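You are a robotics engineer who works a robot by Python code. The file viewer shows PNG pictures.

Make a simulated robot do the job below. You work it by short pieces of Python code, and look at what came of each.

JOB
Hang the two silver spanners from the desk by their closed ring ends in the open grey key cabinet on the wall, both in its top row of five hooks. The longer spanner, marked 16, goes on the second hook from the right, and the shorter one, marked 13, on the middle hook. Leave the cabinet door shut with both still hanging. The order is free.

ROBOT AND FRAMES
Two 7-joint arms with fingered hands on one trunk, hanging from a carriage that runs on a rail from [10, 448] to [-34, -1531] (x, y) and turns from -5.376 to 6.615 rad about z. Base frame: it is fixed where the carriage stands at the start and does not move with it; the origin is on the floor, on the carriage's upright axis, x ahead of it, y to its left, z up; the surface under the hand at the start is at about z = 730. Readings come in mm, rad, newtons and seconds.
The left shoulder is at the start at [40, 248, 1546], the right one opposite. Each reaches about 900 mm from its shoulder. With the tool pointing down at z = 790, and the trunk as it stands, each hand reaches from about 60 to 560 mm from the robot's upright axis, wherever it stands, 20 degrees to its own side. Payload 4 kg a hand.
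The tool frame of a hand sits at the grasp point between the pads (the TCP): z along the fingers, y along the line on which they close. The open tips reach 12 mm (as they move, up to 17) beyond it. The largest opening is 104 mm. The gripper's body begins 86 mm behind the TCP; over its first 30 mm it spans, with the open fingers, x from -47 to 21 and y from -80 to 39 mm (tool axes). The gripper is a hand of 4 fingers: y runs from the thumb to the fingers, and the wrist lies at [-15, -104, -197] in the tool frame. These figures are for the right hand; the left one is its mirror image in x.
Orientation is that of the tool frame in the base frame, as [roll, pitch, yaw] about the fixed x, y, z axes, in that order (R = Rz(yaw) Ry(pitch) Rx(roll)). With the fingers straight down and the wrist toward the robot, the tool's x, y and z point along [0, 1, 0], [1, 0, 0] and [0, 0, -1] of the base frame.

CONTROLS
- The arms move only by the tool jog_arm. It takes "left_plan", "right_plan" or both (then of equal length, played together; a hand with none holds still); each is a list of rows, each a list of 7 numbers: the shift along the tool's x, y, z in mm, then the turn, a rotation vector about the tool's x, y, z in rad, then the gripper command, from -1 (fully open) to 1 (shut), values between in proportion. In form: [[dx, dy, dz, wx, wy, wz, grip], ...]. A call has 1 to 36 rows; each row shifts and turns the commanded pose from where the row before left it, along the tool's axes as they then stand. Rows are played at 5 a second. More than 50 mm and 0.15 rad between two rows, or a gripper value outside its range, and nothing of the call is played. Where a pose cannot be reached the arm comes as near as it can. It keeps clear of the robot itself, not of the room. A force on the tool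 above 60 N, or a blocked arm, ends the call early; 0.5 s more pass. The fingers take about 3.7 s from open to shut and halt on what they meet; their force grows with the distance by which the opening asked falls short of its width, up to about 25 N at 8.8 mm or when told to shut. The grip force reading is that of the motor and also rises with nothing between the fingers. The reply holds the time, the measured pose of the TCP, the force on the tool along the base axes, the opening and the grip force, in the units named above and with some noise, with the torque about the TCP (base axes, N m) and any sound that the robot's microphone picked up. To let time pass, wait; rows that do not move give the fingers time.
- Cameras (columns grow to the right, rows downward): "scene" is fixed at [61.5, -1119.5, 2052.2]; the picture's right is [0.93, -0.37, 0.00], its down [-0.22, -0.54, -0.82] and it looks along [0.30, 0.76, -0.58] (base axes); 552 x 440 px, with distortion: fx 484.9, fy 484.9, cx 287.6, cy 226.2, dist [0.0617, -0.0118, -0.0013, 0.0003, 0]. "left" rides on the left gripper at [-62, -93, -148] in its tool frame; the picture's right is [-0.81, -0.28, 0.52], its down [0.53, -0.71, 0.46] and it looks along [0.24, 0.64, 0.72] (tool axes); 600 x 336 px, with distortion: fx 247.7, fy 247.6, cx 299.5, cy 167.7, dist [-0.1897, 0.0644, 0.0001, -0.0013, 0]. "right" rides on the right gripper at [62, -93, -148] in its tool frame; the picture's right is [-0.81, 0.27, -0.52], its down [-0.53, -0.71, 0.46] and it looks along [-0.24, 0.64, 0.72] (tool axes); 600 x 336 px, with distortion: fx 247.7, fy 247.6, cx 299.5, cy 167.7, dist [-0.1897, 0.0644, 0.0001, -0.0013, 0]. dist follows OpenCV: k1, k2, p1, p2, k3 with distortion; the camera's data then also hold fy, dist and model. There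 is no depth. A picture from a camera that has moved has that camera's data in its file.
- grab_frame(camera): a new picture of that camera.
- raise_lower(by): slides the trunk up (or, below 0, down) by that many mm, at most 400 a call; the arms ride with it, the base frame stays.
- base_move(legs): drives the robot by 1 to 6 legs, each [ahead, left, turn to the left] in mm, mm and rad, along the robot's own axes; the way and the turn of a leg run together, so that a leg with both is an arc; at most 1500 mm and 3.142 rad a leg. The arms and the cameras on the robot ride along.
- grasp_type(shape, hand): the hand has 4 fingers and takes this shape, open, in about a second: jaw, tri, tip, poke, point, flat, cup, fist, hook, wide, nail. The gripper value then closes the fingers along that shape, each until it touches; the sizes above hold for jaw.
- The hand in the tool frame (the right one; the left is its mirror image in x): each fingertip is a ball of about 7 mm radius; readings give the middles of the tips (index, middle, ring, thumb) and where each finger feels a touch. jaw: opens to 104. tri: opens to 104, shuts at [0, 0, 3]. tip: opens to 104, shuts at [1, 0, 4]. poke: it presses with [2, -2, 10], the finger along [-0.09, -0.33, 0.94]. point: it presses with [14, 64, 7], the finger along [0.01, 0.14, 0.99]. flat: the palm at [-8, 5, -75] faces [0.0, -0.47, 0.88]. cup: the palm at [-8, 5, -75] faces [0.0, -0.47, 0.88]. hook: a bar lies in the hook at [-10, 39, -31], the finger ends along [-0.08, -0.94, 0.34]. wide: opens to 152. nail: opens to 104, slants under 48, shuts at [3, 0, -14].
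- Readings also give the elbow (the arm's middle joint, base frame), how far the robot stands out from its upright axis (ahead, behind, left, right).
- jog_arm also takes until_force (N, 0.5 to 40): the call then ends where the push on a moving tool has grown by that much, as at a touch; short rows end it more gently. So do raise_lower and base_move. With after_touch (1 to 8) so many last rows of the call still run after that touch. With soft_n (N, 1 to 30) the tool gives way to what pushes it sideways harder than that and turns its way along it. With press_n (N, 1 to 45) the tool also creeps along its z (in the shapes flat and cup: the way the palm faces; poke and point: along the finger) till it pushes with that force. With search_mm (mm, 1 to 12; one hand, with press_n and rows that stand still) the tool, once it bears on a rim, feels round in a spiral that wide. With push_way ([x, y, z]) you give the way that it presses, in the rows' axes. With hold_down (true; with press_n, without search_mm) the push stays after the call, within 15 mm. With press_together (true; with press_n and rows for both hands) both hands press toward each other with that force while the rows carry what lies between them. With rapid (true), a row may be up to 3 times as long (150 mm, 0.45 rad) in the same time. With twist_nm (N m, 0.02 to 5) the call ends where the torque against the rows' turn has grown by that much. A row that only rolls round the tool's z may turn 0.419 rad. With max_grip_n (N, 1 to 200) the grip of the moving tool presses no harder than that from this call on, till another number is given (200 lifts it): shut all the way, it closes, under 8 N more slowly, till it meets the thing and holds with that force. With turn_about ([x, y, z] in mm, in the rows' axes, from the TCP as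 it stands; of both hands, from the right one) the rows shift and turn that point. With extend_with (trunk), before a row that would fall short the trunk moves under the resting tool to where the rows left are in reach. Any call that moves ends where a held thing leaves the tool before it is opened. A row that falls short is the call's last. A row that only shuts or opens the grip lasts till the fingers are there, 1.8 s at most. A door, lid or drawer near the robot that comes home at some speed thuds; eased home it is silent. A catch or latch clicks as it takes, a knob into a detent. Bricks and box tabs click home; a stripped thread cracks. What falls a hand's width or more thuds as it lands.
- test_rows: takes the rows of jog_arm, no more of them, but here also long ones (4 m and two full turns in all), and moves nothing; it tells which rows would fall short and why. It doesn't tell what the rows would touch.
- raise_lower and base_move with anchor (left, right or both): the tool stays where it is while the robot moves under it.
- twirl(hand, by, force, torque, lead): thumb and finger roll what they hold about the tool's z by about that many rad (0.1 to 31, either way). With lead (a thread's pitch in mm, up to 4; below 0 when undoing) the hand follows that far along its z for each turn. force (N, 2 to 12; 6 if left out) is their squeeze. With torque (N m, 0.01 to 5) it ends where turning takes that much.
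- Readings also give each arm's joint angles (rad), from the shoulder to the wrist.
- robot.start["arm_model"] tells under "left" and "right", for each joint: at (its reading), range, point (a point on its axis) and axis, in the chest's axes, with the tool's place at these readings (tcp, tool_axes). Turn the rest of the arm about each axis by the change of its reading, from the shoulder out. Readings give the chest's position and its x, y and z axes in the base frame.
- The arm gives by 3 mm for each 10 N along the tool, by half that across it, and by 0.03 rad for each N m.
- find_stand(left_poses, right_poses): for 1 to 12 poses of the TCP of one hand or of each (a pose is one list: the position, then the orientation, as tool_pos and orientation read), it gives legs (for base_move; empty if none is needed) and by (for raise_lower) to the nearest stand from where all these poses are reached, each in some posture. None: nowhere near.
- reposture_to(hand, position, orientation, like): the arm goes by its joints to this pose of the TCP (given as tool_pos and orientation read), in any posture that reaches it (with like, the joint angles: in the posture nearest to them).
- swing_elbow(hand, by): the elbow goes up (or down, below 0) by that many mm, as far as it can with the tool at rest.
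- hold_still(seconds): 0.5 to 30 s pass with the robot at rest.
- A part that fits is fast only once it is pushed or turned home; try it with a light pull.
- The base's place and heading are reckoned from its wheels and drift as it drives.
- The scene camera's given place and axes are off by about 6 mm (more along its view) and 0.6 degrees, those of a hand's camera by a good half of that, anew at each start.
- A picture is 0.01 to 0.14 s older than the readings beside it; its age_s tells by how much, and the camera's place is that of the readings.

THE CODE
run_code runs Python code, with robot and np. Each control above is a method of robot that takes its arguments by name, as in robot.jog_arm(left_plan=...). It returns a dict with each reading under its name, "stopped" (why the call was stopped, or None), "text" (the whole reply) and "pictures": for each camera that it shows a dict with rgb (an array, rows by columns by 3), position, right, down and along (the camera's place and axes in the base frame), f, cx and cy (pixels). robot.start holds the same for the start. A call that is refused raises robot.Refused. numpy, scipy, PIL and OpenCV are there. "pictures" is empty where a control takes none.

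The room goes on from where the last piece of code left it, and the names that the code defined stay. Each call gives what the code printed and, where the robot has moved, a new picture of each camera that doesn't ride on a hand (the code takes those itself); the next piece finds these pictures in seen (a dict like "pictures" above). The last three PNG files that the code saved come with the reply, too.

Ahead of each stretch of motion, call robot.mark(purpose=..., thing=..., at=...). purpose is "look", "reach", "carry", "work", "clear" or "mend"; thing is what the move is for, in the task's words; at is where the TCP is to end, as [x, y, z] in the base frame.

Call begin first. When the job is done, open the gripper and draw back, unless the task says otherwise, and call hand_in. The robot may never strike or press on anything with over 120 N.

Request:
begin()

```text
The code runs in /workdir/runs/start0.
clock: 0.0
left_tool_pos: [614.5, 170.1, 1646.7]
left_orientation: [-3.141, -0.001, 1.571]
left_contact_force: [0.5, 0.2, -0.6]
left_ft_torque: [-0.04, 0.0, -0.01]
left_width: 103.5
left_grasp_force: 0.1
left_shape: jaw
left_fingertips: [[-6.2, 57.7, 2.7], [11.7, 58.7, 4.2], [28.3, 60.2, -0.3], [0.5, -59.3, 2.4]]
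left_joint angles: [2.033, 0.607, -1.417, 1.391, -1.726, 1.592, -2.37]
left_elbow: [292.0, 407.7, 1674.6]
right_tool_pos: [516.0, -336.1, 1655.8]
right_orientation: [-3.141, 0.0, 1.57]
right_contact_force: [0.0, 0.2, -0.3]
right_ft_torque: [0.0, 0.02, 0.0]
right_width: 103.6
right_grasp_force: 0.1
right_shape: jaw
right_fingertips: [[6.6, 57.7, 2.3], [-10.5, 58.7, 3.7], [-28.2, 58.9, 0.4], [0.1, -58.6, 1.5]]
right_joint angles: [1.892, 1.059, -1.1, 1.698, -1.707, 1.773, -2.553]
right_elbow: [210.2, -516.9, 1616.2]
trunk travel left (down, up): [-668.0, 95.0]
robot x, y, heading: [-0.6, 1.9, 0.001]
stands out: [689.0, 94.0, 483.0, 595.0]
chest position: [-0.7, 0.4, 1545.8]
chest axes: [[1.0, 0.0, 0.0], [0.0, 1.0, 0.0], [0.0, 0.0, 1.0]]
at 0 s; pictures: scene
```

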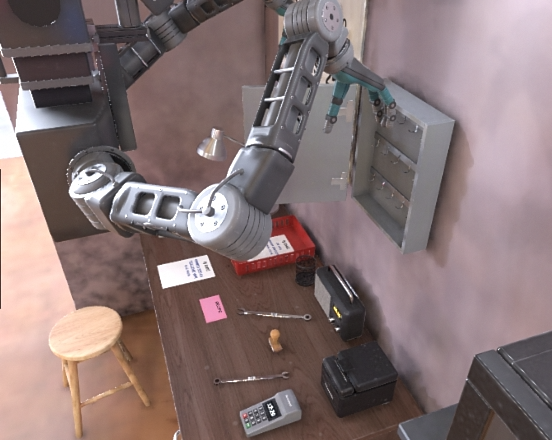

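```python
from PIL import Image
import cv2
print({k:v for k,v in robot.start.items() if k not in('pictures','text')})
P={}
for c in ['scene','left','right']:
    r=robot.grab_frame(camera=c)
    p=r['pictures'][c];P[c]=p
    print(c,{k:v for k,v in p.items() if k!='rgb'})
    Image.fromarray(p['rgb']).resize((p['rgb'].shape[1]*2,p['rgb'].shape[0]*2),Image.LANCZOS).save(c+'.png')
```

```text
{'stopped': None, 'clock': 0.0, 'left_tool_pos': [614.5, 170.1, 1646.7], 'left_orientation': [-3.141, -0.001, 1.571], 'left_contact_force': [0.5, 0.2, -0.6], 'left_ft_torque': [-0.04, 0.0, -0.01], 'left_width': 103.5, 'left_grasp_force': 0.1, 'left_shape': 'jaw', 'left_fingertips': [[-6.2, 57.7, 2.7], [11.7, 58.7, 4.2], [28.3, 60.2, -0.3], [0.5, -59.3, 2.4]], 'left_joint angles': [2.033, 0.607, -1.417, 1.391, -1.726, 1.592, -2.37], 'left_elbow': [292.0, 407.7, 1674.6], 'right_tool_pos': [516.0, -336.1, 1655.8], 'right_orientation': [-3.141, 0.0, 1.57], 'right_contact_force': [0.0, 0.2, -0.3], 'right_ft_torque': [0.0, 0.02, 0.0], 'right_width': 103.6, 'right_grasp_force': 0.1, 'right_shape': 'jaw', 'right_fingertips': [[6.6, 57.7, 2.3], [-10.5, 58.7, 3.7], [-28.2, 58.9, 0.4], [0.1, -58.6, 1.5]], 'right_joint angles': [1.892, 1.059, -1.1, 1.698, -1.707, 1.773, -2.553], 'right_elbow': [210.2, -516.9, 1616.2], 'trunk travel left (down, up)': [-668.0, 95.0], 'robot x, y, heading': [-0.6, 1.9, 0.001], 'stands out': [689.0, 94.0, 483.0, 595.0], 'chest position': [-0.7, 0.4, 1545.8], 'chest axes': [[1.0, 0.0, 0.0], [0.0, 1.0, 0.0], [0.0, 0.0, 1.0]], 'arm_model': {'left': {'at': [2.03348, 0.6072, -1.41721, 1.39068, -1.727, 1.59122, -2.37103], 'range': [[-1.15192, 2.96706], [-0.40143, 2.56563], [-2.56563, 2.56563], [0.03491, 2.51327], [-2.86234, 2.86234], [-2.00713, 2.00713], [-3.00197, 3.00197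]], 'point': [[40.0, 176.5, 0.0], [40.0, 248.3, 0.0], [111.5, 303.8, 35.7], [291.9, 408.4, 130.9], [374.8, 351.8, 190.3], [508.8, 185.4, 297.4], [541.9, 185.4, 253.4]], 'axis': [[0.0, -1.0, 0.0], [-0.4464, 0.0, 0.8948], [-0.7349, -0.5705, -0.3666], [0.5193, -0.1257, -0.8453], [-0.5608, 0.6963, -0.448], [0.5563, 0.7176, 0.419], [-0.6017, 0.0, 0.7988]], 'slides': [False, False, False, False, False, False, False], 'tcp': [613.2, 170.4, 100.1], 'tool_axes': [[-0.0002, 1.0, -0.0001], [1.0, 0.0002, -0.0002], [-0.0002, -0.0001, -1.0]]}, 'right': {'at': [1.89159, 1.05924, -1.09956, 1.69873, -1.70641, 1.77273, -2.55272], 'range': [[-1.15192, 2.96706], [-0.40143, 2.56563], [-2.56563, 2.56563], [0.03491, 2.51327], [-2.86234, 2.86234], [-2.00713, 2.00713], [-3.00197, 3.00197]], 'point': [[40.0, -176.5, 0.0], [40.0, -248.3, 0.0], [85.2, -333.1, 15.0], [209.0, -517.8, 70.9], [285.2, -481.5, 151.4], [411.8, -351.5, 306.9], [445.0, -351.5, 263.0]], 'axis': [[0.0, -1.0, 0.0], [0.3153, 0.0, -0.949], [0.4646, -0.872, 0.1543], [-0.6566, -0.2223, 0.7207], [0.53, 0.5439, 0.6506], [-0.443, 0.8318, -0.3345], [0.6021, -0.0004, -0.7984]], 'slides': [False, False, False, False, False, False, False], 'tcp': [516.4, -336.6, 109.7], 'tool_axes': [[0.0006, 1.0, -0.0001], [1.0, -0.0006, 0.0004], [0.0004, -0.0001, -1.0]]}}}
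scene {'position': array([   61.5, -1119.5,  2052.2]), 'right': array([ 0.9278, -0.373 ,  0.    ]), 'down': array([-0.2153, -0.5356, -0.8166]), 'along': array([ 0.3046,  0.7576, -0.5773]), 'f': 484.9, 'cx': 287.6, 'cy': 226.2, 'fy': 484.9, 'dist': array([ 0.0617, -0.0118, -0.0013,  0.0003,  0.    ]), 'model': 'radial', 'age_s': 0.033}
left {'position': array([ 519.9,  108.8, 1794. ]), 'right': array([-0.2748, -0.8102, -0.5178]), 'down': array([-0.7142,  0.5326, -0.4542]), 'along': array([ 0.6438,  0.245 , -0.7249]), 'f': 247.7, 'cx': 299.5, 'cy': 167.7, 'fy': 247.6, 'dist': array([-1.897e-01,  6.440e-02,  1.000e-04, -1.300e-03,  0.000e+00]), 'model': 'radial', 'age_s': 0.032}
right {'position': array([ 422.7, -274.9, 1804.7]), 'right': array([ 0.2768, -0.8099,  0.5171]), 'down': array([-0.7127, -0.5339, -0.4549]), 'along': array([ 0.6446, -0.2427, -0.725 ]), 'f': 247.7, 'cx': 299.5, 'cy': 167.7, 'fy': 247.6, 'dist': array([-1.897e-01,  6.440e-02,  1.000e-04, -1.300e-03,  0.000e+00]), 'model': 'radial', 'age_s': 0.039}
at 0 s; pictures: scene.png, left.png, right.png
```

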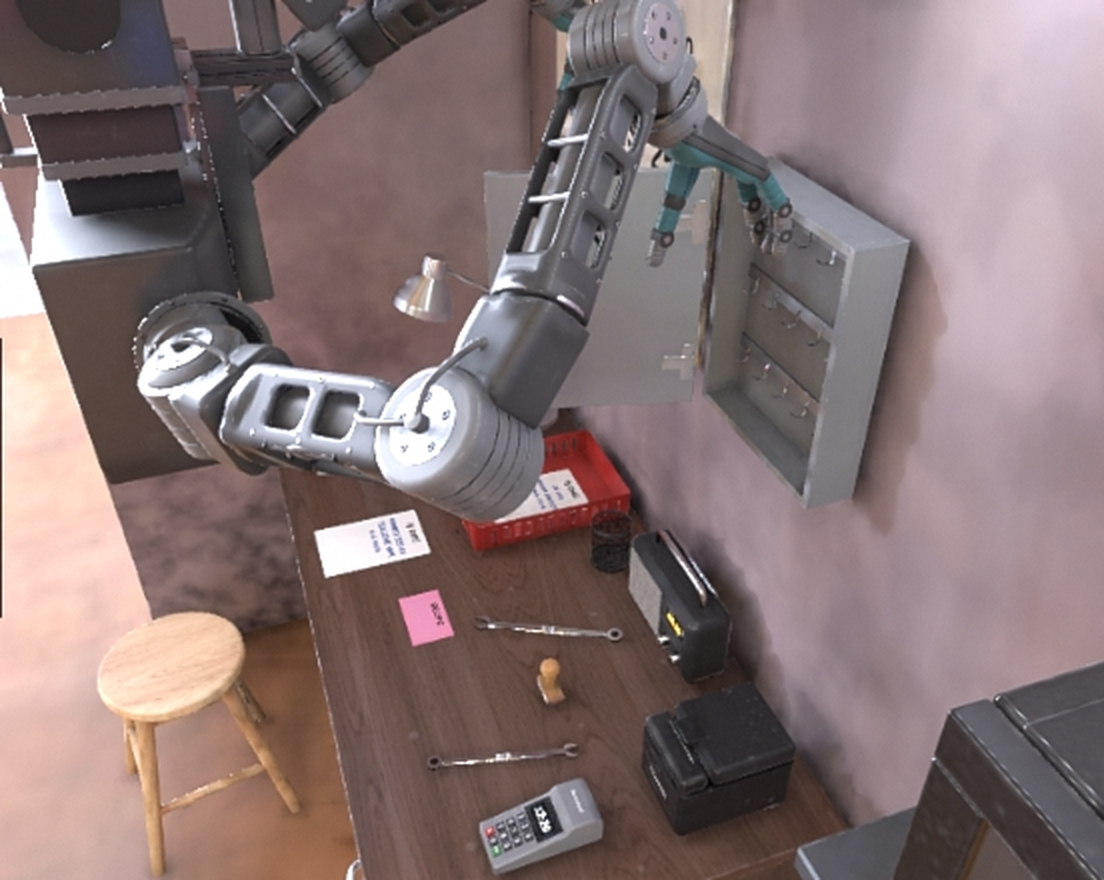

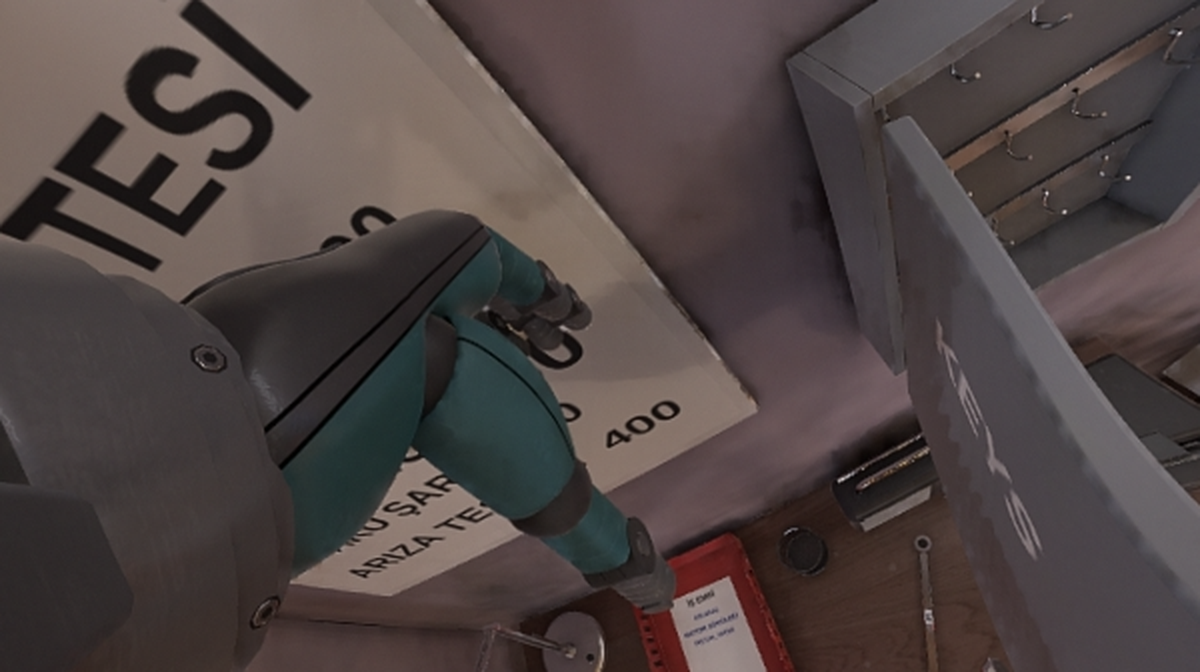

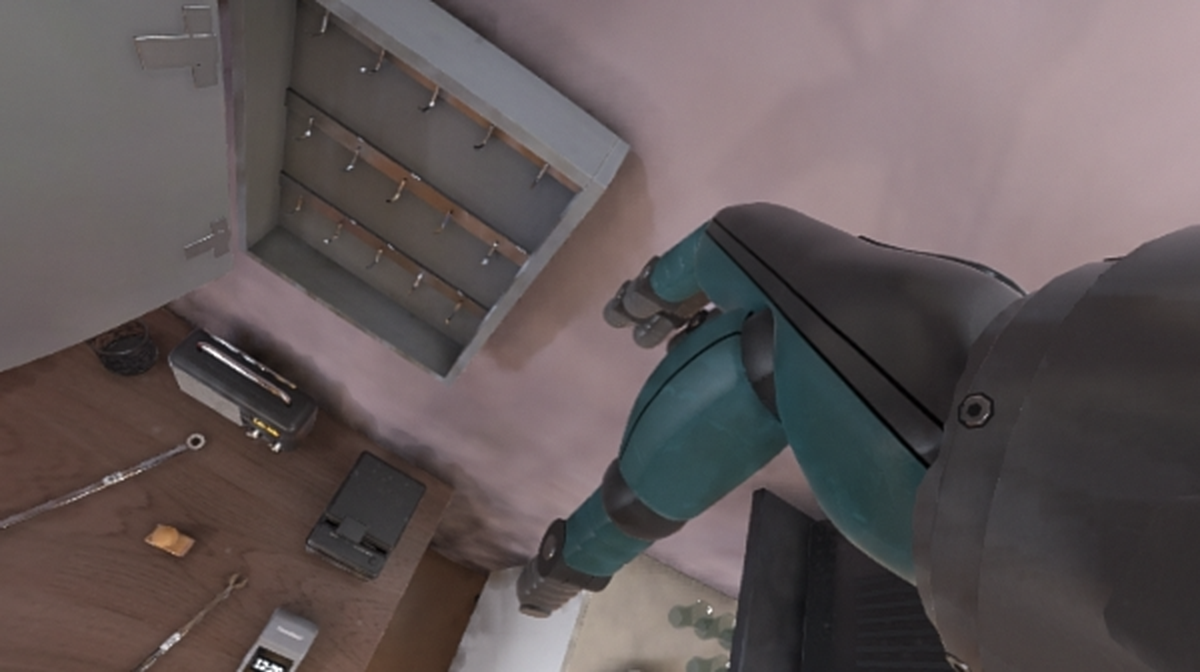

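```python
from scipy.spatial.transform import Rotation as Rot
from PIL import ImageDraw
def grab(c,n=6):
    ps=[robot.grab_frame(camera=c)['pictures'][c] for _ in range(n)]
    p=dict(ps[-1]); p['rgb']=np.mean([q['rgb'].astype(float) for q in ps],0)
    for k in ['position','right','down','along']: p[k]=np.mean([q[k] for q in ps],0)
    return p
def K(p): return np.array([[p['f'],0,p['cx']],[0,p['fy'],p['cy']],[0,0,1.]])
def RC(p): return np.array([p['right'],p['down'],p['along']]).T
def ray(p,uv):
    x=cv2.undistortPointsIter(np.array([[uv]],float),K(p),np.array(p['dist'],float),None,None,(3,100,1e-9))[0,0]
    d=RC(p)@np.array([x[0],x[1],1]);return np.array(p['position']),d/np.linalg.norm(d)
def proj(p,X):
    X=np.atleast_2d(np.array(X,float));Xc=(X-p['position'])@RC(p)
    return cv2.projectPoints(Xc,np.zeros(3),np.zeros(3),K(p),np.array(p['dist'],float))[0][:,0]
def hit(p,uv,val,ax=2):
    o,d=ray(p,uv);return o+d*(val-o[ax])/d[ax]
def tri(obs):
    A=np.zeros((3,3));b=np.zeros(3);rs=[ray(p,uv) for p,uv in obs]
    for o,d in rs:
        M=np.eye(3)-np.outer(d,d);A+=M;b+=M@o
    X=np.linalg.solve(A,b)
    return X.round(1),[round(float(np.linalg.norm(np.cross(X-o,d))),1) for o,d in rs]
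def crop(p,box,s,name,gain=1,gamma=1,pts=None,grid=10):
    x0,y0,x1,y1=box
    a=np.clip(255*(np.clip(p['rgb'][y0:y1,x0:x1]*gain/255.,0,1))**gamma,0,255).astype(np.uint8)
    im=Image.fromarray(a).resize(((x1-x0)*s,(y1-y0)*s),Image.BICUBIC);d=ImageDraw.Draw(im)
    for x in range((x0//grid+1)*grid,x1,grid):
        X=(x-x0+.5)*s;d.line([X,0,X,6],fill='yellow');d.text((X-8,7),str(x),fill='yellow')
    for y in range((y0//grid+1)*grid,y1,grid):
        Y=(y-y0+.5)*s;d.line([0,Y,6,Y],fill='yellow');d.text((8,Y-5),str(y),fill='yellow')
    if pts is not None:
        for u,v in pts:
            X=(u-x0+.5)*s;Y=(v-y0+.5)*s;d.ellipse([X-2,Y-2,X+2,Y+2],fill='red')
    im.save(name)
def uc(box,s,X,Y): return (box[0]+X/s-.5,box[1]+Y/s-.5)
S0=grab('scene');R0=grab('right');L0=grab('left')
crop(S0,(330,70,470,260),6,'a.png');crop(R0,(100,0,330,200),5,'b.png',gain=1.4);crop(S0,(200,290,330,400),9,'c.png')
```

```text
at 0 s; pictures: a.png, b.png, c.png
```

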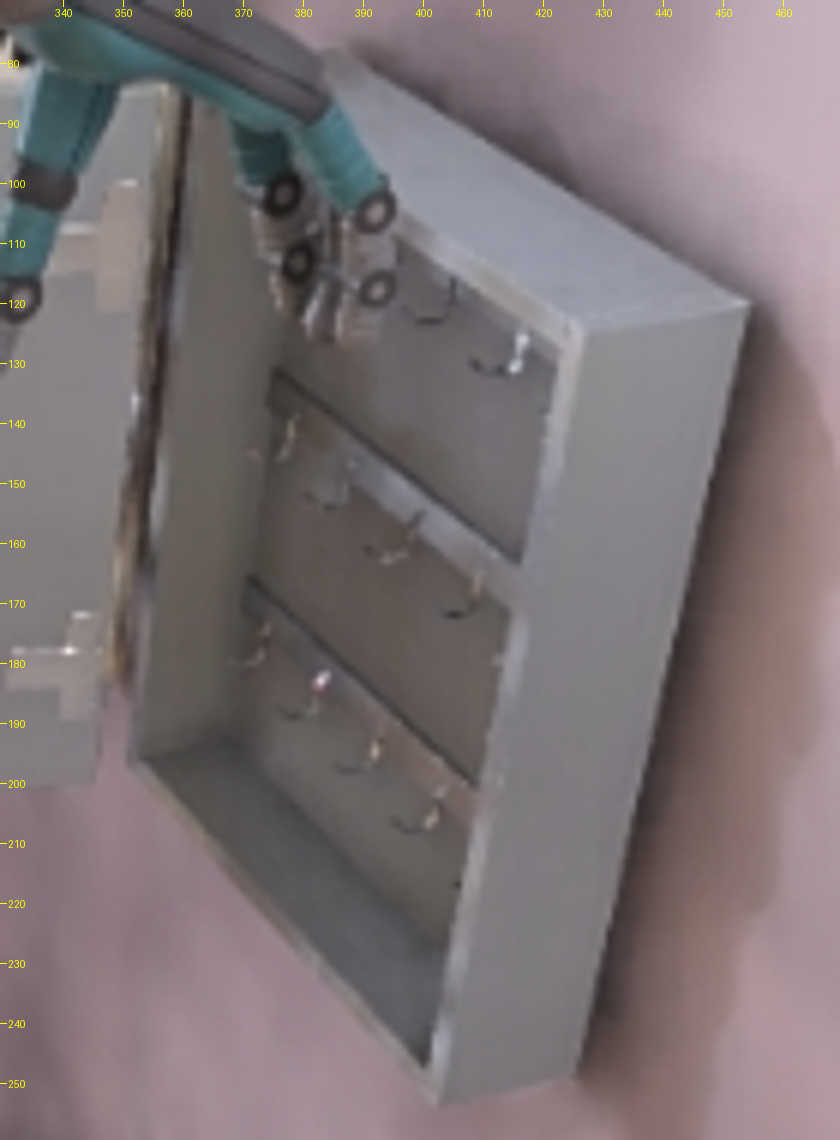

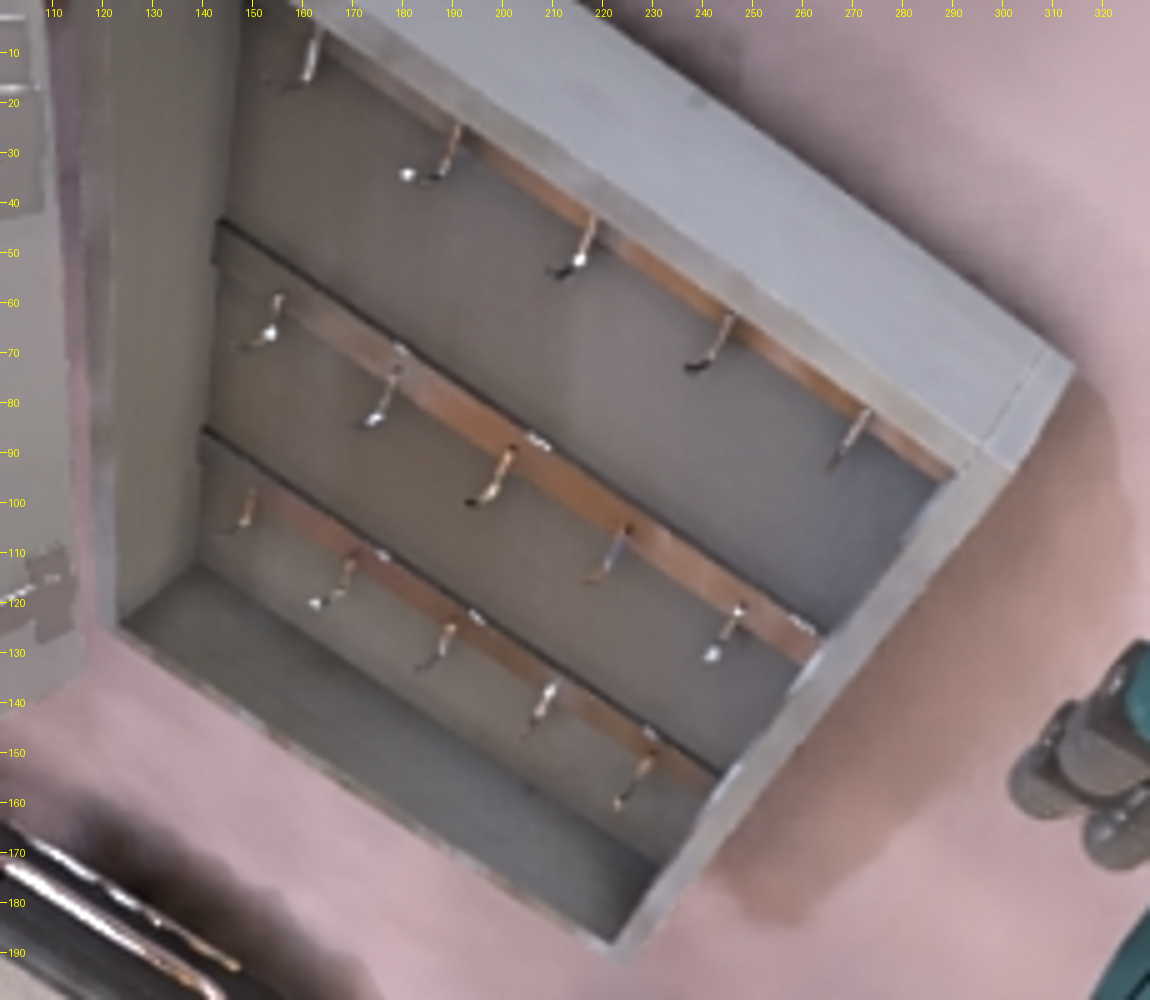

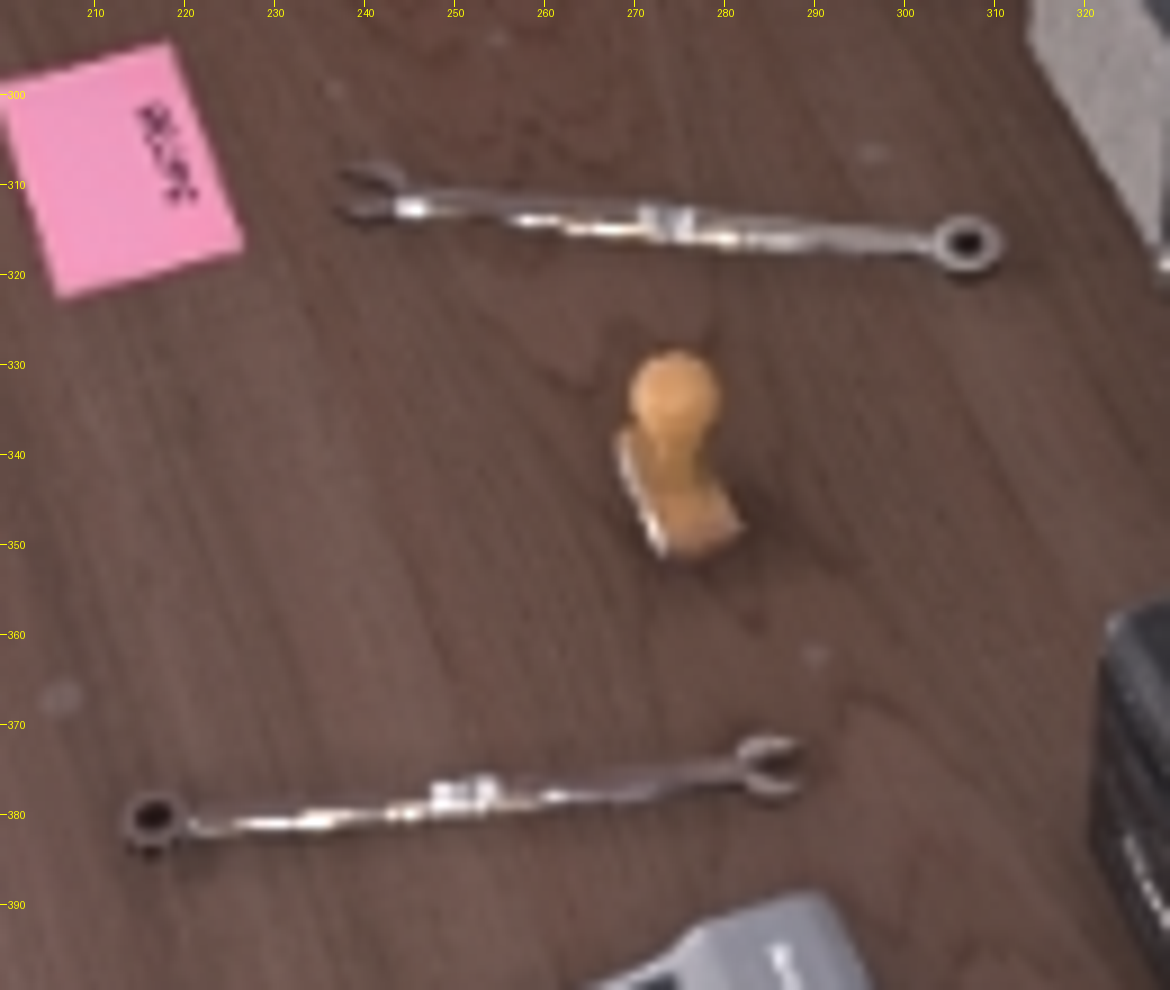

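```python
crop(L0,(385,0,600,200),5,'a.png',gain=1.8);crop(R0,(0,200,140,336),8,'b.png',gain=1.5);crop(S0,(225,70,370,220),7,'c.png')
```

```text
at 0 s; pictures: a.png, b.png, c.png
```

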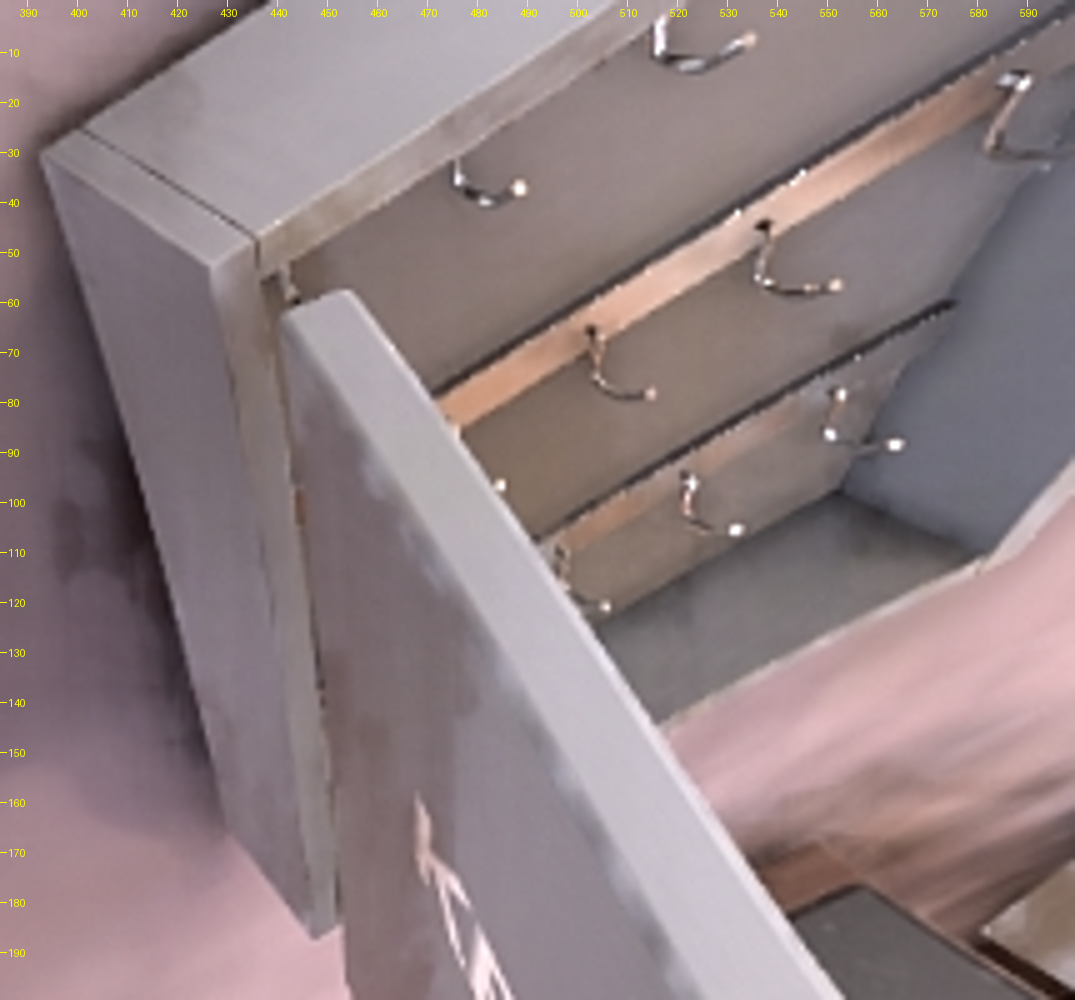

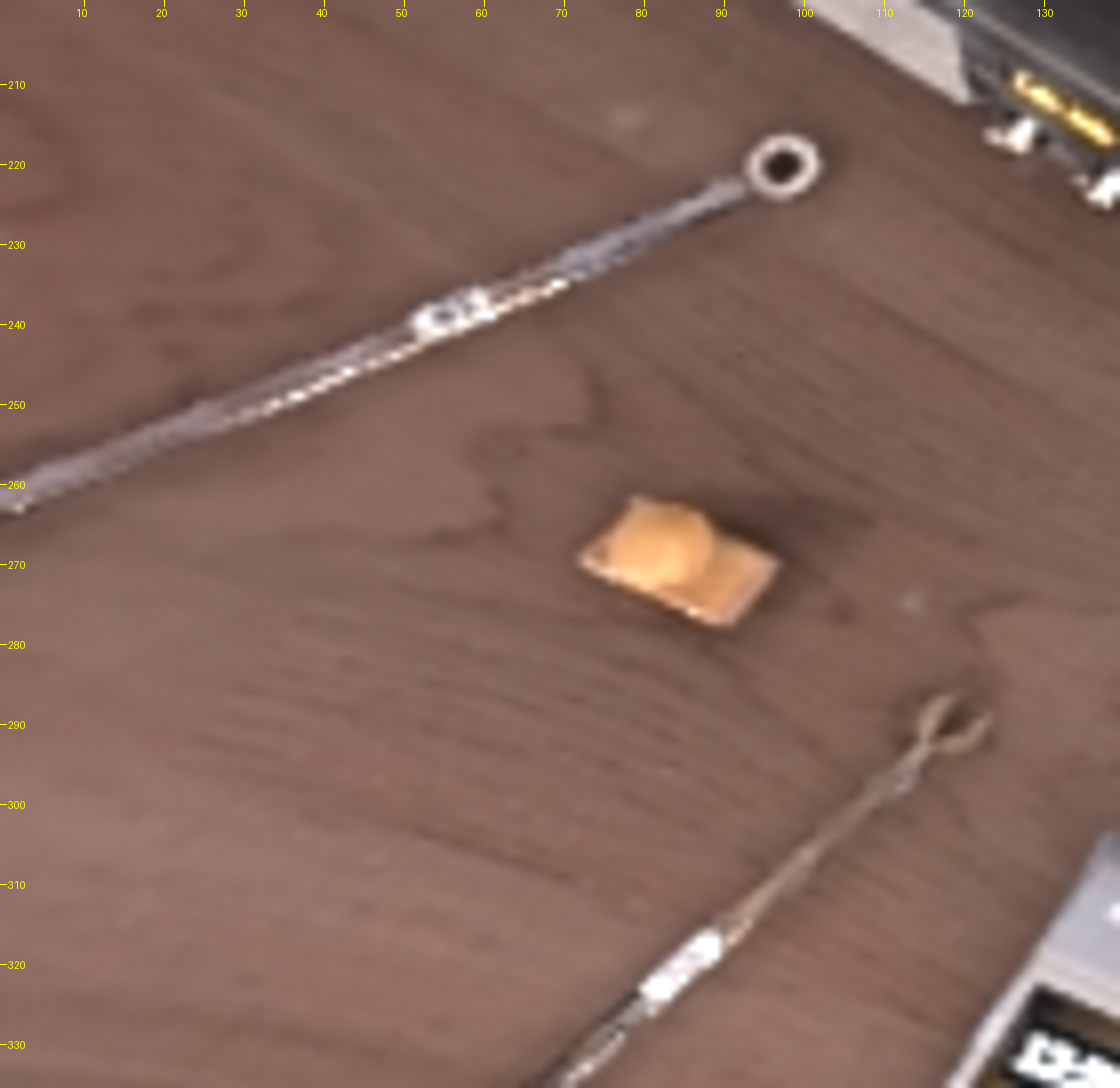

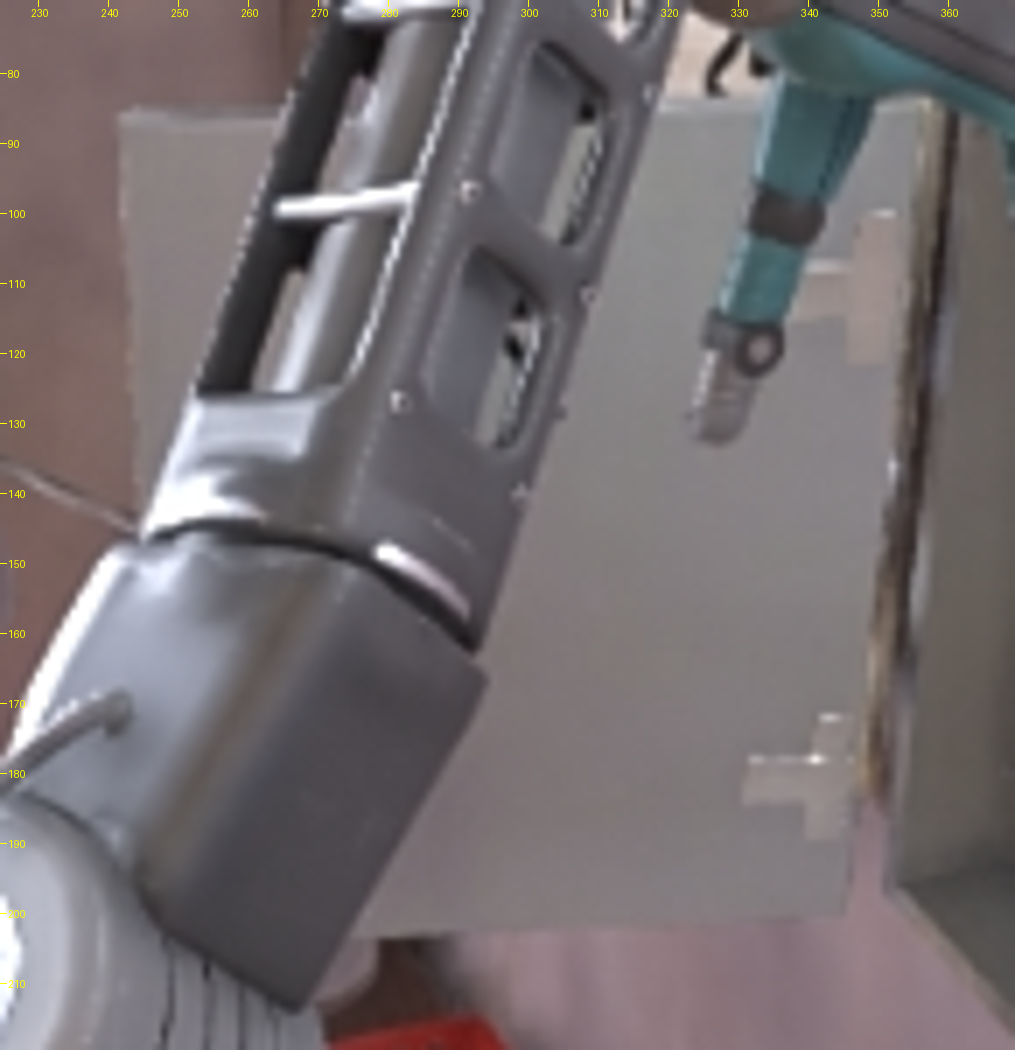

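```python
sa=lambda X,Y:(S0,uc((330,70),6,X,Y)); rb=lambda X,Y:(R0,uc((100,0),5,X,Y)); sc=lambda X,Y:(S0,uc((200,290),9,X,Y))
la=lambda X,Y:(L0,uc((385,0),5,X,Y)); rb2=lambda X,Y:(R0,uc((0,200),8,X,Y)); sd=lambda X,Y:(S0,uc((225,70),7,X,Y))
C={
'ringA':[sc(967,242),rb2(783,166),(L0,(461,271.5))],
'jawB':[sc(775,765),rb2(955,722)],
'TRback':[sa(750,302),rb(1076,367)],
'TRfront':[sa(583,330),rb(1014,468)],
'BRfront':[sa(438,1106),rb(620,965)],
'BLfront_in':[sa(143,760),rb(120,625)],
'BLback_in':[sa(236,738),rb(198,562)],
'BRfront_in':[sa(428,1072),rb(611,942),la(978,556)],
'TLback':[sa(335,45),la(40,155)],
'h2tip':[rb(407,174),la(520,187)],
'h3tip':[rb(549,268),la(750,39)],
'h3tips':[rb(549,268),sa(405,311),la(750,39)],
'h4tip':[rb(690,367),sa(473,363)],
'm3tip':[rb(470,502),la(651,394),sa(367,548)],
'm4tip':[rb(590,581),la(836,285)],
'm3root':[rb(512,452),la(592,331),sa(420,514)],
'm4root':[rb(628,530),la(764,226),sa(481,570)],
'm5root':[rb(741,608),la(1015,79)],
'b5tip':[rb(618,803),la(895,444)],
'b4tip':[rb(524,736),la(736,530),sa(394,820)],
'doorBLhinge':[sd(845,912),rb(82,675)],
}
for k,v in C.items(): print(k,*tri(v))
for n,uv in dict(ringA=sc(967,242),jawA=sc(365,190),ringB=sc(153,818),jawB=sc(775,765),stamp=sc(690,530)).items(): print(n,hit(*uv,735).round(1))
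```

```text
ringA [601.4  30.3 747.4] [1.3, 3.3, 3.3]
jawB [ 433.2 -177.7  747.1] [0.0, 0.0]
TRback [ 785.8 -306.7 1612.5] [4.6, 4.6]
TRfront [ 714.7 -304.5 1613.8] [3.6, 3.6]
BRfront [ 712.8 -301.7 1253.4] [3.0, 3.0]
BLfront_in [ 715.7  -21.8 1270.5] [3.2, 3.2]
BLback_in [ 766.9  -24.5 1272.7] [4.0, 4.0]
BRfront_in [ 715.2 -290.2 1262.8] [2.1, 2.5, 1.0]
TLback [ 789.8   -5.  1615.2] [5.6, 5.6]
h2tip [ 741.2 -102.1 1554.1] [0.5, 0.5]
h3tip [ 740.7 -154.7 1554. ] [0.1, 0.1]
h3tips [ 741.7 -154.6 1556.6] [2.6, 5.2, 2.7]
h4tip [ 740.5 -208.4 1557.4] [3.4, 3.4]
m3tip [ 740.1 -154.3 1447.1] [3.0, 2.0, 4.4]
m4tip [ 740. -208. 1443.] [0.1, 0.1]
m3root [ 764.4 -154.9 1458.1] [4.1, 2.1, 5.6]
m4root [ 762.9 -207.1 1457.6] [3.2, 1.7, 4.0]
m5root [ 762.1 -260.4 1454.1] [0.6, 0.6]
b5tip [ 737.6 -259.9 1332.8] [1.2, 1.2]
b4tip [ 738.7 -207.3 1337.7] [3.0, 2.1, 3.3]
doorBLhinge [ 686.   -26.  1267.1] [3.2, 3.2]
ringA [606.4  42.9 735. ]
jawA [384.5 164.4 735. ]
ringB [ 221.3 -106.3  735. ]
jawB [ 436.6 -168.9  735. ]
stamp [446.4 -56.  735. ]
at 0 s; pictures: none, as the robot has not moved
```

```python
from scipy.optimize import least_squares
def adj(p,d):
    q=dict(p);R=RC(p);U,_,Vt=np.linalg.svd(R);R=U@Vt
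    q['position']=np.array(p['position'])+R@d[:3];R=R@Rot.from_rotvec(d[3:]).as_matrix()
    q['right'],q['down'],q['along']=R.T;return q
keys=[k for k in C if k not in('h3tips','doorBLhinge','TLback')]
idx=lambda p:0 if p is S0 else 1 if p is R0 else 2
def res(x):
    cams=[adj(p,x[6*i:6*i+6]) for i,p in enumerate([S0,R0,L0])];r=[]
    for j,k in enumerate(keys):
        for p,uv in C[k]: r+=list((proj(cams[idx(p)],x[18+3*j:21+3*j])[0]-uv)/0.6)
    r+=list(x[:6]/np.array([4,4,6,.007,.007,.007]))+list(x[6:18]/np.array([2.2,2.2,3,.004,.004,.004]*2))
    return np.array(r)
x0=np.r_[np.zeros(18),np.concatenate([tri(C[k])[0] for k in keys])]
s=least_squares(res,x0,loss='soft_l1',x_scale='jac');print(s.cost,s.x[:18].reshape(3,6).round(4))
for j,k in enumerate(keys):print(k,s.x[18+3*j:21+3*j].round(1))
dS,dR,dL=s.x[:18].reshape(3,6);S0a,R0a,L0a=adj(S0,dS),adj(R0,dR),adj(L0,dL)
for n,uv in dict(ringA=sc(967,242),jawA=sc(365,190),labA=sc(667,219),ringB=sc(153,818),jawB=sc(775,765),labB=sc(465,793),stamp=sc(690,530)).items(): print(n,hit(S0a,uv[1],737).round(1))
print('door top free',hit(S0a,sd(120,118)[1],1610),hit(S0a,sd(130,107)[1],1610),'top hinge',hit(S0a,sd(925,108)[1],1610))
print('door L', [hit(L0a,uv,1610).round(1) for uv in [la(282,317)[1],la(352,290)[1],la(680,1000)[1],la(845,1000)[1],(599,257),(599,315)]])
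print('hook shape',[hit(L0a,la(*uv)[1],-208,1).round(1) for uv in [(764,226),(768,240),(762,262),(762,280),(780,290),(800,292),(820,289),(836,285)]])
print('hook shape',[hit(L0a,la(*uv)[1],-154.7,1).round(1) for uv in [(660,22),(658,50),(672,62),(692,66),(715,58),(735,47),(750,39)]])
print('lamp base',hit(L0a,(287,322),745))
for z in (1000,1100,1200):print('lamp head',hit(S0a,(217,130),z))
```

```text
4.52578536125129 [[ 3.0570e-01  1.2083e+00  1.8843e+00 -6.8000e-03 -3.0000e-04 -3.2000e-03]
 [ 6.6000e-03  3.4280e-01  4.6030e-01 -1.0000e-04  2.3000e-03  2.0000e-04]
 [-6.4600e-01 -1.9010e-01 -9.3000e-01 -1.9000e-03  3.0000e-04  1.0000e-03]]
ringA [603.2  31.2 728.9]
jawB [ 434.8 -177.8  726.9]
TRback [ 786.1 -308.  1607.7]
TRfront [ 715.5 -305.7 1608.8]
BRfront [ 715.9 -303.  1243.3]
BLfront_in [ 722.9  -14.8 1253. ]
BLback_in [ 774.3  -18.3 1256.3]
BRfront_in [ 716.5 -293.2 1256.1]
h2tip [ 741.9 -102.9 1553.3]
h3tip [ 741.2 -155.6 1553.2]
h4tip [ 743.  -208.4 1550.8]
m3tip [ 741.3 -156.  1441.7]
m4tip [ 740.4 -209.  1441.9]
m3root [ 765.6 -156.5 1452.6]
m4root [ 764.4 -209.1 1452.5]
m5root [ 762.6 -261.6 1453.2]
b5tip [ 738.2 -261.1 1331.4]
b4tip [ 740.3 -209.4 1330.8]
ringA [599.1  24.2 737. ]
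jawA [378.9 143.3 737. ]
labA [489.4  81.5 737. ]
ringB [ 218.  -123.5  737. ]
jawB [ 431.8 -184.9  737. ]
labB [ 324.3 -154.8  737. ]
stamp [441.1 -73.5 737. ]
door top free [ 409.92771671   67.68382665 1610.        ] [ 416.84939036   77.37829367 1610.        ] top hinge [ 690.41571468  -31.86776045 1610.        ]
door L [array([ 696.1,   -4.1, 1610. ]), array([ 691.8,  -17.2, 1610. ]), array([ 554.8,   37.9, 1610. ]), array([ 546.4,   24.6, 1610. ]), array([ 516.1,   34.8, 1610. ]), array([ 497.7,   55.9, 1610. ])]
hook shape [array([ 763.7, -208. , 1453.8]), array([ 761.3, -208. , 1449.9]), array([ 760.7, -208. , 1442.2]), array([ 758.9, -208. , 1436.3]), array([ 753. , -208. , 1435.1]), array([ 747.5, -208. , 1436.8]), array([ 742.8, -208. , 1439.9]), array([ 739.4, -208. , 1442.7])]
hook shape [array([ 761.8, -154.7, 1554. ]), array([ 760.5, -154.7, 1547.4]), array([ 756.3, -154.7, 1545.4]), array([ 751.2, -154.7, 1545.5]), array([ 746.4, -154.7, 1548.4]), array([ 742.8, -154.7, 1551.6]), array([ 740.2, -154.7, 1553.9])]
lamp base [704.72152584 787.48018727 745.        ]
lamp head [ 585.18091237 1154.02161567 1000.        ]
lamp head [ 535.36939256  937.58509665 1100.        ]
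lamp head [ 485.55787276  721.14857763 1200.        ]
at 0 s; pictures: none, as the robot has not moved
```

```python
AM=robot.start['arm_model']
def fk(h,q,chest=np.zeros(3)):
    m=AM[h];R=np.eye(3);t=np.zeros(3);pts=[]
    for i in range(7):
        p=np.array(m['point'][i]);a=np.array(m['axis'][i]);a=a/np.linalg.norm(a)
        pts.append(R@p+t+chest)
        Ri=Rot.from_rotvec(a*(q[i]-m['at'][i])).as_matrix()
        t=R@(p-Ri@p)+t;R=R@Ri
    return R@np.array(m['tcp'])+t+chest,R@np.array(m['tool_axes']).T,np.array(pts)
def ik(h,p,R,q0,chest,w=3):
    rg=np.array(AM[h]['range'])
    def f(q):
        pp,RR,_=fk(h,q,chest);return np.r_[pp-p,300*Rot.from_matrix(RR@R.T).as_rotvec(),w*(q-q0)]
    s=least_squares(f,np.clip(q0,rg[:,0]+1e-3,rg[:,1]-1e-3),bounds=(rg[:,0],rg[:,1]));return s.x,np.linalg.norm(s.fun[:6])
def pose(r,h): return np.array(r[h+'_tool_pos'],float),Rot.from_euler('xyz',r[h+'_orientation']).as_matrix()
def unit(v): v=np.array(v,float);return v/np.linalg.norm(v)
def Rxz(x,z):
    z=unit(z);x=np.array(x,float);x=unit(x-z*(x@z));return np.array([x,np.cross(z,x),z]).T
def Rhang(sign,tilt,yaw=0):
    t=np.radians(tilt);return Rot.from_euler('z',yaw,degrees=True).as_matrix()@Rxz(sign*np.array([np.sin(t),0,np.cos(t)]),[np.cos(t),0,-np.sin(t)])
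def sim(h,q,way,chest,n=6,show=True):
    p0,R0_,_=fk(h,q,chest)
    for p1,R1 in way:
        rv=Rot.from_matrix(R0_.T@R1).as_rotvec();em=0
        for s_ in np.linspace(0,1,n+1)[1:]:
            q,e=ik(h,p0+(np.array(p1)-p0)*s_,R0_@Rot.from_rotvec(rv*s_).as_matrix(),q,chest);em=max(em,e)
        pts=fk(h,q,chest)[2]
        if show:print(np.round(p1),'turn',round(np.linalg.norm(rv),2),'q',q.round(2),'err',round(em,1),'elbow',pts[3].round(),'wrist',pts[5].round())
        p0,R0_=np.array(p1,float),R1
    return q
dA=unit([599.1-378.9,24.2-143.3,0]);dB=unit([218-431.8,-123.5+184.9,0])
q0=np.array(robot.start['right_joint angles']);ch=np.array([0,0,1290.])
for sA,sB in [(-1,1),(-1,-1),(1,1)]:
    print(sA,sB)
    sim('right',q0,[([490,85,730],Rxz(sA*dA,[0,0,-1])),([500,-150,1200],Rhang(sA,40)),([715,-208,1430],Rhang(sA,18)),([560,-208,1400],Rhang(sA,18)),([450,-208,1200],Rxz([0,1,0],[0,0,-1])),([325,-152,730],Rxz(sB*dB,[0,0,-1])),([500,-150,1200],Rhang(sB,40)),([715,-155,1440],Rhang(sB,18))],ch)
```

```text
-1 1
[490  85 730] turn 1.08 q [ 0.96  0.2  -1.74  1.17 -2.16  0.46 -3.  ] err 0.1 elbow [ 302. -283. 1099.] wrist [453. -14. 927.]
[ 500 -150 1200] turn 1.0 q [ 2.61  0.97 -2.57  2.37 -2.34  0.31 -3.  ] err 24.3 elbow [ 163. -506. 1447.] wrist [ 351. -234. 1325.]
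[ 715 -208 1430] turn 0.38 q [ 2.61  0.64 -2.57  1.48 -2.86 -0.32 -2.49] err 36.2 elbow [ 200. -428. 1509.] wrist [ 534. -313. 1501.]
[ 560 -208 1400] turn 0.0 q [ 2.86  1.01 -2.57  2.17 -2.49  0.19 -3.  ] err 51.7 elbow [ 118. -513. 1463.] wrist [ 380. -278. 1437.]
[ 450 -208 1200] turn 1.92 q [ 2.8   0.91 -2.53  2.33 -1.63  0.99 -1.87] err 24.7 elbow [ 135. -493. 1483.] wrist [ 346. -223. 1397.]
[ 325 -152  730] turn 1.29 q [ 1.25  0.85 -2.33  1.87 -2.86  0.14 -2.45] err 0.0 elbow [ 253. -477. 1197.] wrist [ 311. -257.  927.]
[ 500 -150 1200] turn 2.89 q [-0.17 -0.4   0.3   2.51 -2.86  1.01 -2.28] err 263.3 elbow [  19. -130.  987.] wrist [ 273. -297. 1166.]
[ 715 -155 1440] turn 0.38 q [ 0.82 -0.4   0.42  1.63 -2.86  0.46 -2.58] err 279.6 elbow [ 281. -133. 1103.] wrist [ 549. -261. 1292.]
-1 -1
[490  85 730] turn 1.08 q [ 0.96  0.2  -1.74  1.17 -2.16  0.46 -3.  ] err 0.1 elbow [ 302. -283. 1099.] wrist [453. -14. 927.]
[ 500 -150 1200] turn 1.0 q [ 2.61  0.97 -2.57  2.37 -2.34  0.31 -3.  ] err 24.3 elbow [ 163. -506. 1447.] wrist [ 351. -234. 1325.]
[ 715 -208 1430] turn 0.38 q [ 2.61  0.64 -2.57  1.48 -2.86 -0.32 -2.49] err 36.2 elbow [ 200. -428. 1509.] wrist [ 534. -313. 1501.]
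[ 560 -208 1400] turn 0.0 q [ 2.86  1.01 -2.57  2.17 -2.49  0.19 -3.  ] err 51.7 elbow [ 118. -513. 1463.] wrist [ 380. -278. 1437.]
[ 450 -208 1200] turn 1.92 q [ 2.8   0.91 -2.53  2.33 -1.63  0.99 -1.87] err 24.7 elbow [ 135. -493. 1483.] wrist [ 346. -223. 1397.]
[ 325 -152  730] turn 1.85 q [ 1.36  0.14 -2.43  1.62 -1.67  1.33  0.31] err 0.1 elbow [ 352. -273. 1199.] wrist [339. -48. 927.]
[ 500 -150 1200] turn 2.89 q [ 1.97  1.26 -1.83  2.34 -1.84  0.61  2.56] err 0.1 elbow [ 162. -548. 1332.] wrist [ 359. -255. 1338.]
[ 715 -155 1440] turn 0.38 q [ 2.01  0.79 -1.58  1.48 -1.39  0.58  1.87] err 0.0 elbow [ 266. -458. 1395.] wrist [ 532. -259. 1515.]
1 1
[490  85 730] turn 2.07 q [ 0.93 -0.4  -1.57  0.4  -2.17  1.66 -0.16] err 56.7 elbow [ 270.  -93. 1118.] wrist [483. 137. 958.]
[ 500 -150 1200] turn 1.0 q [ 2.03  0.52 -1.91  2.2  -2.04  2.01  0.26] err 0.1 elbow [ 310. -384. 1412.] wrist [ 339.  -46. 1315.]
[ 715 -208 1430] turn 0.38 q [ 2.2   0.47 -1.93  1.5  -2.34  1.6  -0.19] err 0.0 elbow [ 291. -369. 1459.] wrist [ 523. -104. 1477.]
[ 560 -208 1400] turn 0.0 q [ 2.32  0.69 -1.89  2.1  -2.25  1.91  0.01] err 0.0 elbow [ 243. -433. 1466.] wrist [ 368. -104. 1447.]
[ 450 -208 1200] turn 1.92 q [ 2.35  1.12 -2.04  2.33 -1.77  1.28 -1.92] err 0.0 elbow [ 168. -528. 1398.] wrist [ 345. -223. 1397.]
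[ 325 -152  730] turn 1.29 q [ 1.25  0.85 -2.33  1.87 -2.86  0.14 -2.45] err 0.0 elbow [ 253. -477. 1197.] wrist [ 311. -257.  927.]
[ 500 -150 1200] turn 2.89 q [-0.17 -0.4   0.3   2.51 -2.86  1.01 -2.28] err 263.3 elbow [  19. -130.  987.] wrist [ 273. -297. 1166.]
[ 715 -155 1440] turn 0.38 q [ 0.82 -0.4   0.42  1.63 -2.86  0.46 -2.58] err 279.6 elbow [ 281. -133. 1103.] wrist [ 549. -261. 1292.]
at 0 s; pictures: none, as the robot has not moved
```

```python
for cz in (1230,1290,1340):
    ch=np.array([0,0,float(cz)]);print(cz)
    q=sim('right',q0,[([325,-152,900],Rxz(-dB,[0,0,-1])),([325,-152,730],Rxz(-dB,[0,0,-1])),([500,-150,1200],Rhang(-1,40)),([715,-155,1440],Rhang(-1,18)),([600,-155,1440],Rhang(-1,18)),([500,-100,1050],Rhang(-1,60,-15)),([490,85,850],Rxz(-dA,[0,0,-1])),([490,85,730],Rxz(-dA,[0,0,-1])),([500,-150,1200],Rhang(-1,40)),([715,-208,1430],Rhang(-1,18))],ch)
```

```text
1230
[ 325 -152  900] turn 1.85 q [ 1.5   0.52 -1.9   2.12 -1.6   1.9   0.36] err 0.1 elbow [ 334. -385. 1200.] wrist [ 339.  -48. 1097.]
[ 325 -152  730] turn 0.0 q [ 1.24  0.39 -2.09  1.79 -1.88  1.67  0.29] err 0.0 elbow [ 329. -346. 1115.] wrist [339. -48. 927.]
[ 500 -150 1200] turn 2.89 q [ 1.67  1.23 -1.33  2.29 -1.69  0.83  2.47] err 0.1 elbow [ 176. -544. 1251.] wrist [ 359. -255. 1338.]
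[ 715 -155 1440] turn 0.38 q [ 1.86  0.69 -1.21  1.34 -1.53  0.83  1.83] err 0.0 elbow [ 295. -431. 1318.] wrist [ 532. -259. 1515.]
[ 600 -155 1440] turn 0.0 q [ 1.91  0.93 -1.19  1.78 -1.61  0.89  2.14] err 0.0 elbow [ 241. -490. 1314.] wrist [ 417. -259. 1515.]
[ 500 -100 1050] turn 0.78 q [ 1.37  0.97 -1.36  2.22 -2.07  0.98  3.  ] err 0.1 elbow [ 245. -499. 1195.] wrist [ 390. -179. 1228.]
[490  85 850] turn 0.57 q [ 0.59  0.18 -0.89  1.63 -2.48  1.22  3.  ] err 0.1 elbow [ 236. -282.  972.] wrist [ 453.  -14. 1047.]
[490  85 730] turn 0.0 q [ 0.5   0.14 -0.94  1.37 -2.5   0.94  2.87] err 0.0 elbow [ 212. -270.  954.] wrist [453. -14. 927.]
[ 500 -150 1200] turn 1.0 q [ 0.85  0.85 -0.4   2.29 -1.91  1.32  2.34] err 0.0 elbow [ 227. -484. 1104.] wrist [ 358. -254. 1338.]
[ 715 -208 1430] turn 0.38 q [ 1.47  0.51 -0.48  1.35 -1.91  1.21  1.67] err 0.0 elbow [ 331. -395. 1227.] wrist [ 532. -312. 1505.]
1290
[ 325 -152  900] turn 1.85 q [ 1.3   0.52 -1.87  2.03 -1.79  1.92  0.32] err 0.1 elbow [ 323. -384. 1203.] wrist [ 339.  -48. 1097.]
[ 325 -152  730] turn 0.0 q [ 1.06  0.36 -2.03  1.62 -2.02  1.65  0.22] err 0.0 elbow [ 307. -338. 1125.] wrist [339. -48. 927.]
[ 500 -150 1200] turn 2.89 q [ 1.34  1.24 -1.17  2.34 -1.88  0.78  2.48] err 0.1 elbow [ 171. -546. 1271.] wrist [ 359. -255. 1338.]
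[ 715 -155 1440] turn 0.38 q [ 1.65  0.73 -1.06  1.48 -1.69  0.82  1.88] err 0.0 elbow [ 298. -444. 1326.] wrist [ 532. -259. 1515.]
[ 600 -155 1440] turn 0.0 q [ 1.65  0.96 -1.02  1.92 -1.77  0.88  2.18] err 0.0 elbow [ 245. -500. 1323.] wrist [ 417. -259. 1515.]
[ 500 -100 1050] turn 0.78 q [ 1.17  0.96 -1.33  2.2  -2.24  0.93  2.99] err 0.0 elbow [ 237. -496. 1214.] wrist [ 390. -179. 1228.]
[490  85 850] turn 0.57 q [ 0.6   0.21 -1.    1.52 -2.45  1.04  3.  ] err 0.0 elbow [ 235. -291. 1033.] wrist [ 453.  -14. 1047.]
[490  85 730] turn 0.0 q [ 0.54  0.12 -1.05  1.17 -2.42  0.76  2.83] err 0.0 elbow [ 220. -262. 1018.] wrist [453. -14. 927.]
[ 500 -150 1200] turn 1.0 q [ 0.81  1.05 -0.59  2.34 -1.95  1.03  2.37] err 0.0 elbow [ 184. -522. 1188.] wrist [ 358. -254. 1338.]
[ 715 -208 1430] turn 0.38 q [ 1.36  0.65 -0.6   1.48 -1.83  1.05  1.71] err 0.0 elbow [ 308. -431. 1260.] wrist [ 532. -312. 1505.]
1340
[ 325 -152  900] turn 1.85 q [ 1.15  0.51 -1.84  1.94 -1.94  1.91  0.27] err 0.0 elbow [ 308. -380. 1210.] wrist [ 339.  -48. 1097.]
[ 325 -152  730] turn 0.0 q [ 0.92  0.32 -1.97  1.45 -2.13  1.62  0.14] err 0.0 elbow [ 285. -325. 1139.] wrist [339. -48. 927.]
[ 500 -150 1200] turn 2.89 q [ 1.04  1.22 -1.01  2.35 -2.03  0.75  2.47] err 0.1 elbow [ 165. -544. 1285.] wrist [ 359. -255. 1338.]
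[ 715 -155 1440] turn 0.38 q [ 1.46  0.73 -0.93  1.57 -1.81  0.82  1.89] err 0.0 elbow [ 298. -447. 1330.] wrist [ 532. -259. 1515.]
[ 600 -155 1440] turn 0.0 q [ 1.41  0.97 -0.87  2.01 -1.89  0.88  2.19] err 0.0 elbow [ 243. -503. 1327.] wrist [ 417. -259. 1515.]
[ 500 -100 1050] turn 0.78 q [ 0.89  0.91 -1.17  2.16 -2.37  0.93  2.91] err 0.0 elbow [ 220. -487. 1210.] wrist [ 390. -179. 1228.]
[490  85 850] turn 0.57 q [ 0.62  0.22 -1.1   1.39 -2.42  0.89  3.  ] err 0.0 elbow [ 238. -291. 1085.] wrist [ 453.  -14. 1047.]
[490  85 730] turn 0.0 q [ 0.58  0.07 -1.15  0.95 -2.31  0.6   2.75] err 0.0 elbow [ 228. -242. 1074.] wrist [453. -14. 927.]
[ 500 -150 1200] turn 1.0 q [ 0.82  1.16 -0.78  2.35 -2.04  0.84  2.41] err 0.0 elbow [ 165. -537. 1254.] wrist [ 358. -254. 1338.]
[ 715 -208 1430] turn 0.38 q [ 1.31  0.76 -0.72  1.57 -1.78  0.9   1.73] err 0.0 elbow [ 286. -457. 1297.] wrist [ 532. -312. 1505.]
at 0 s; pictures: none, as the robot has not moved
```

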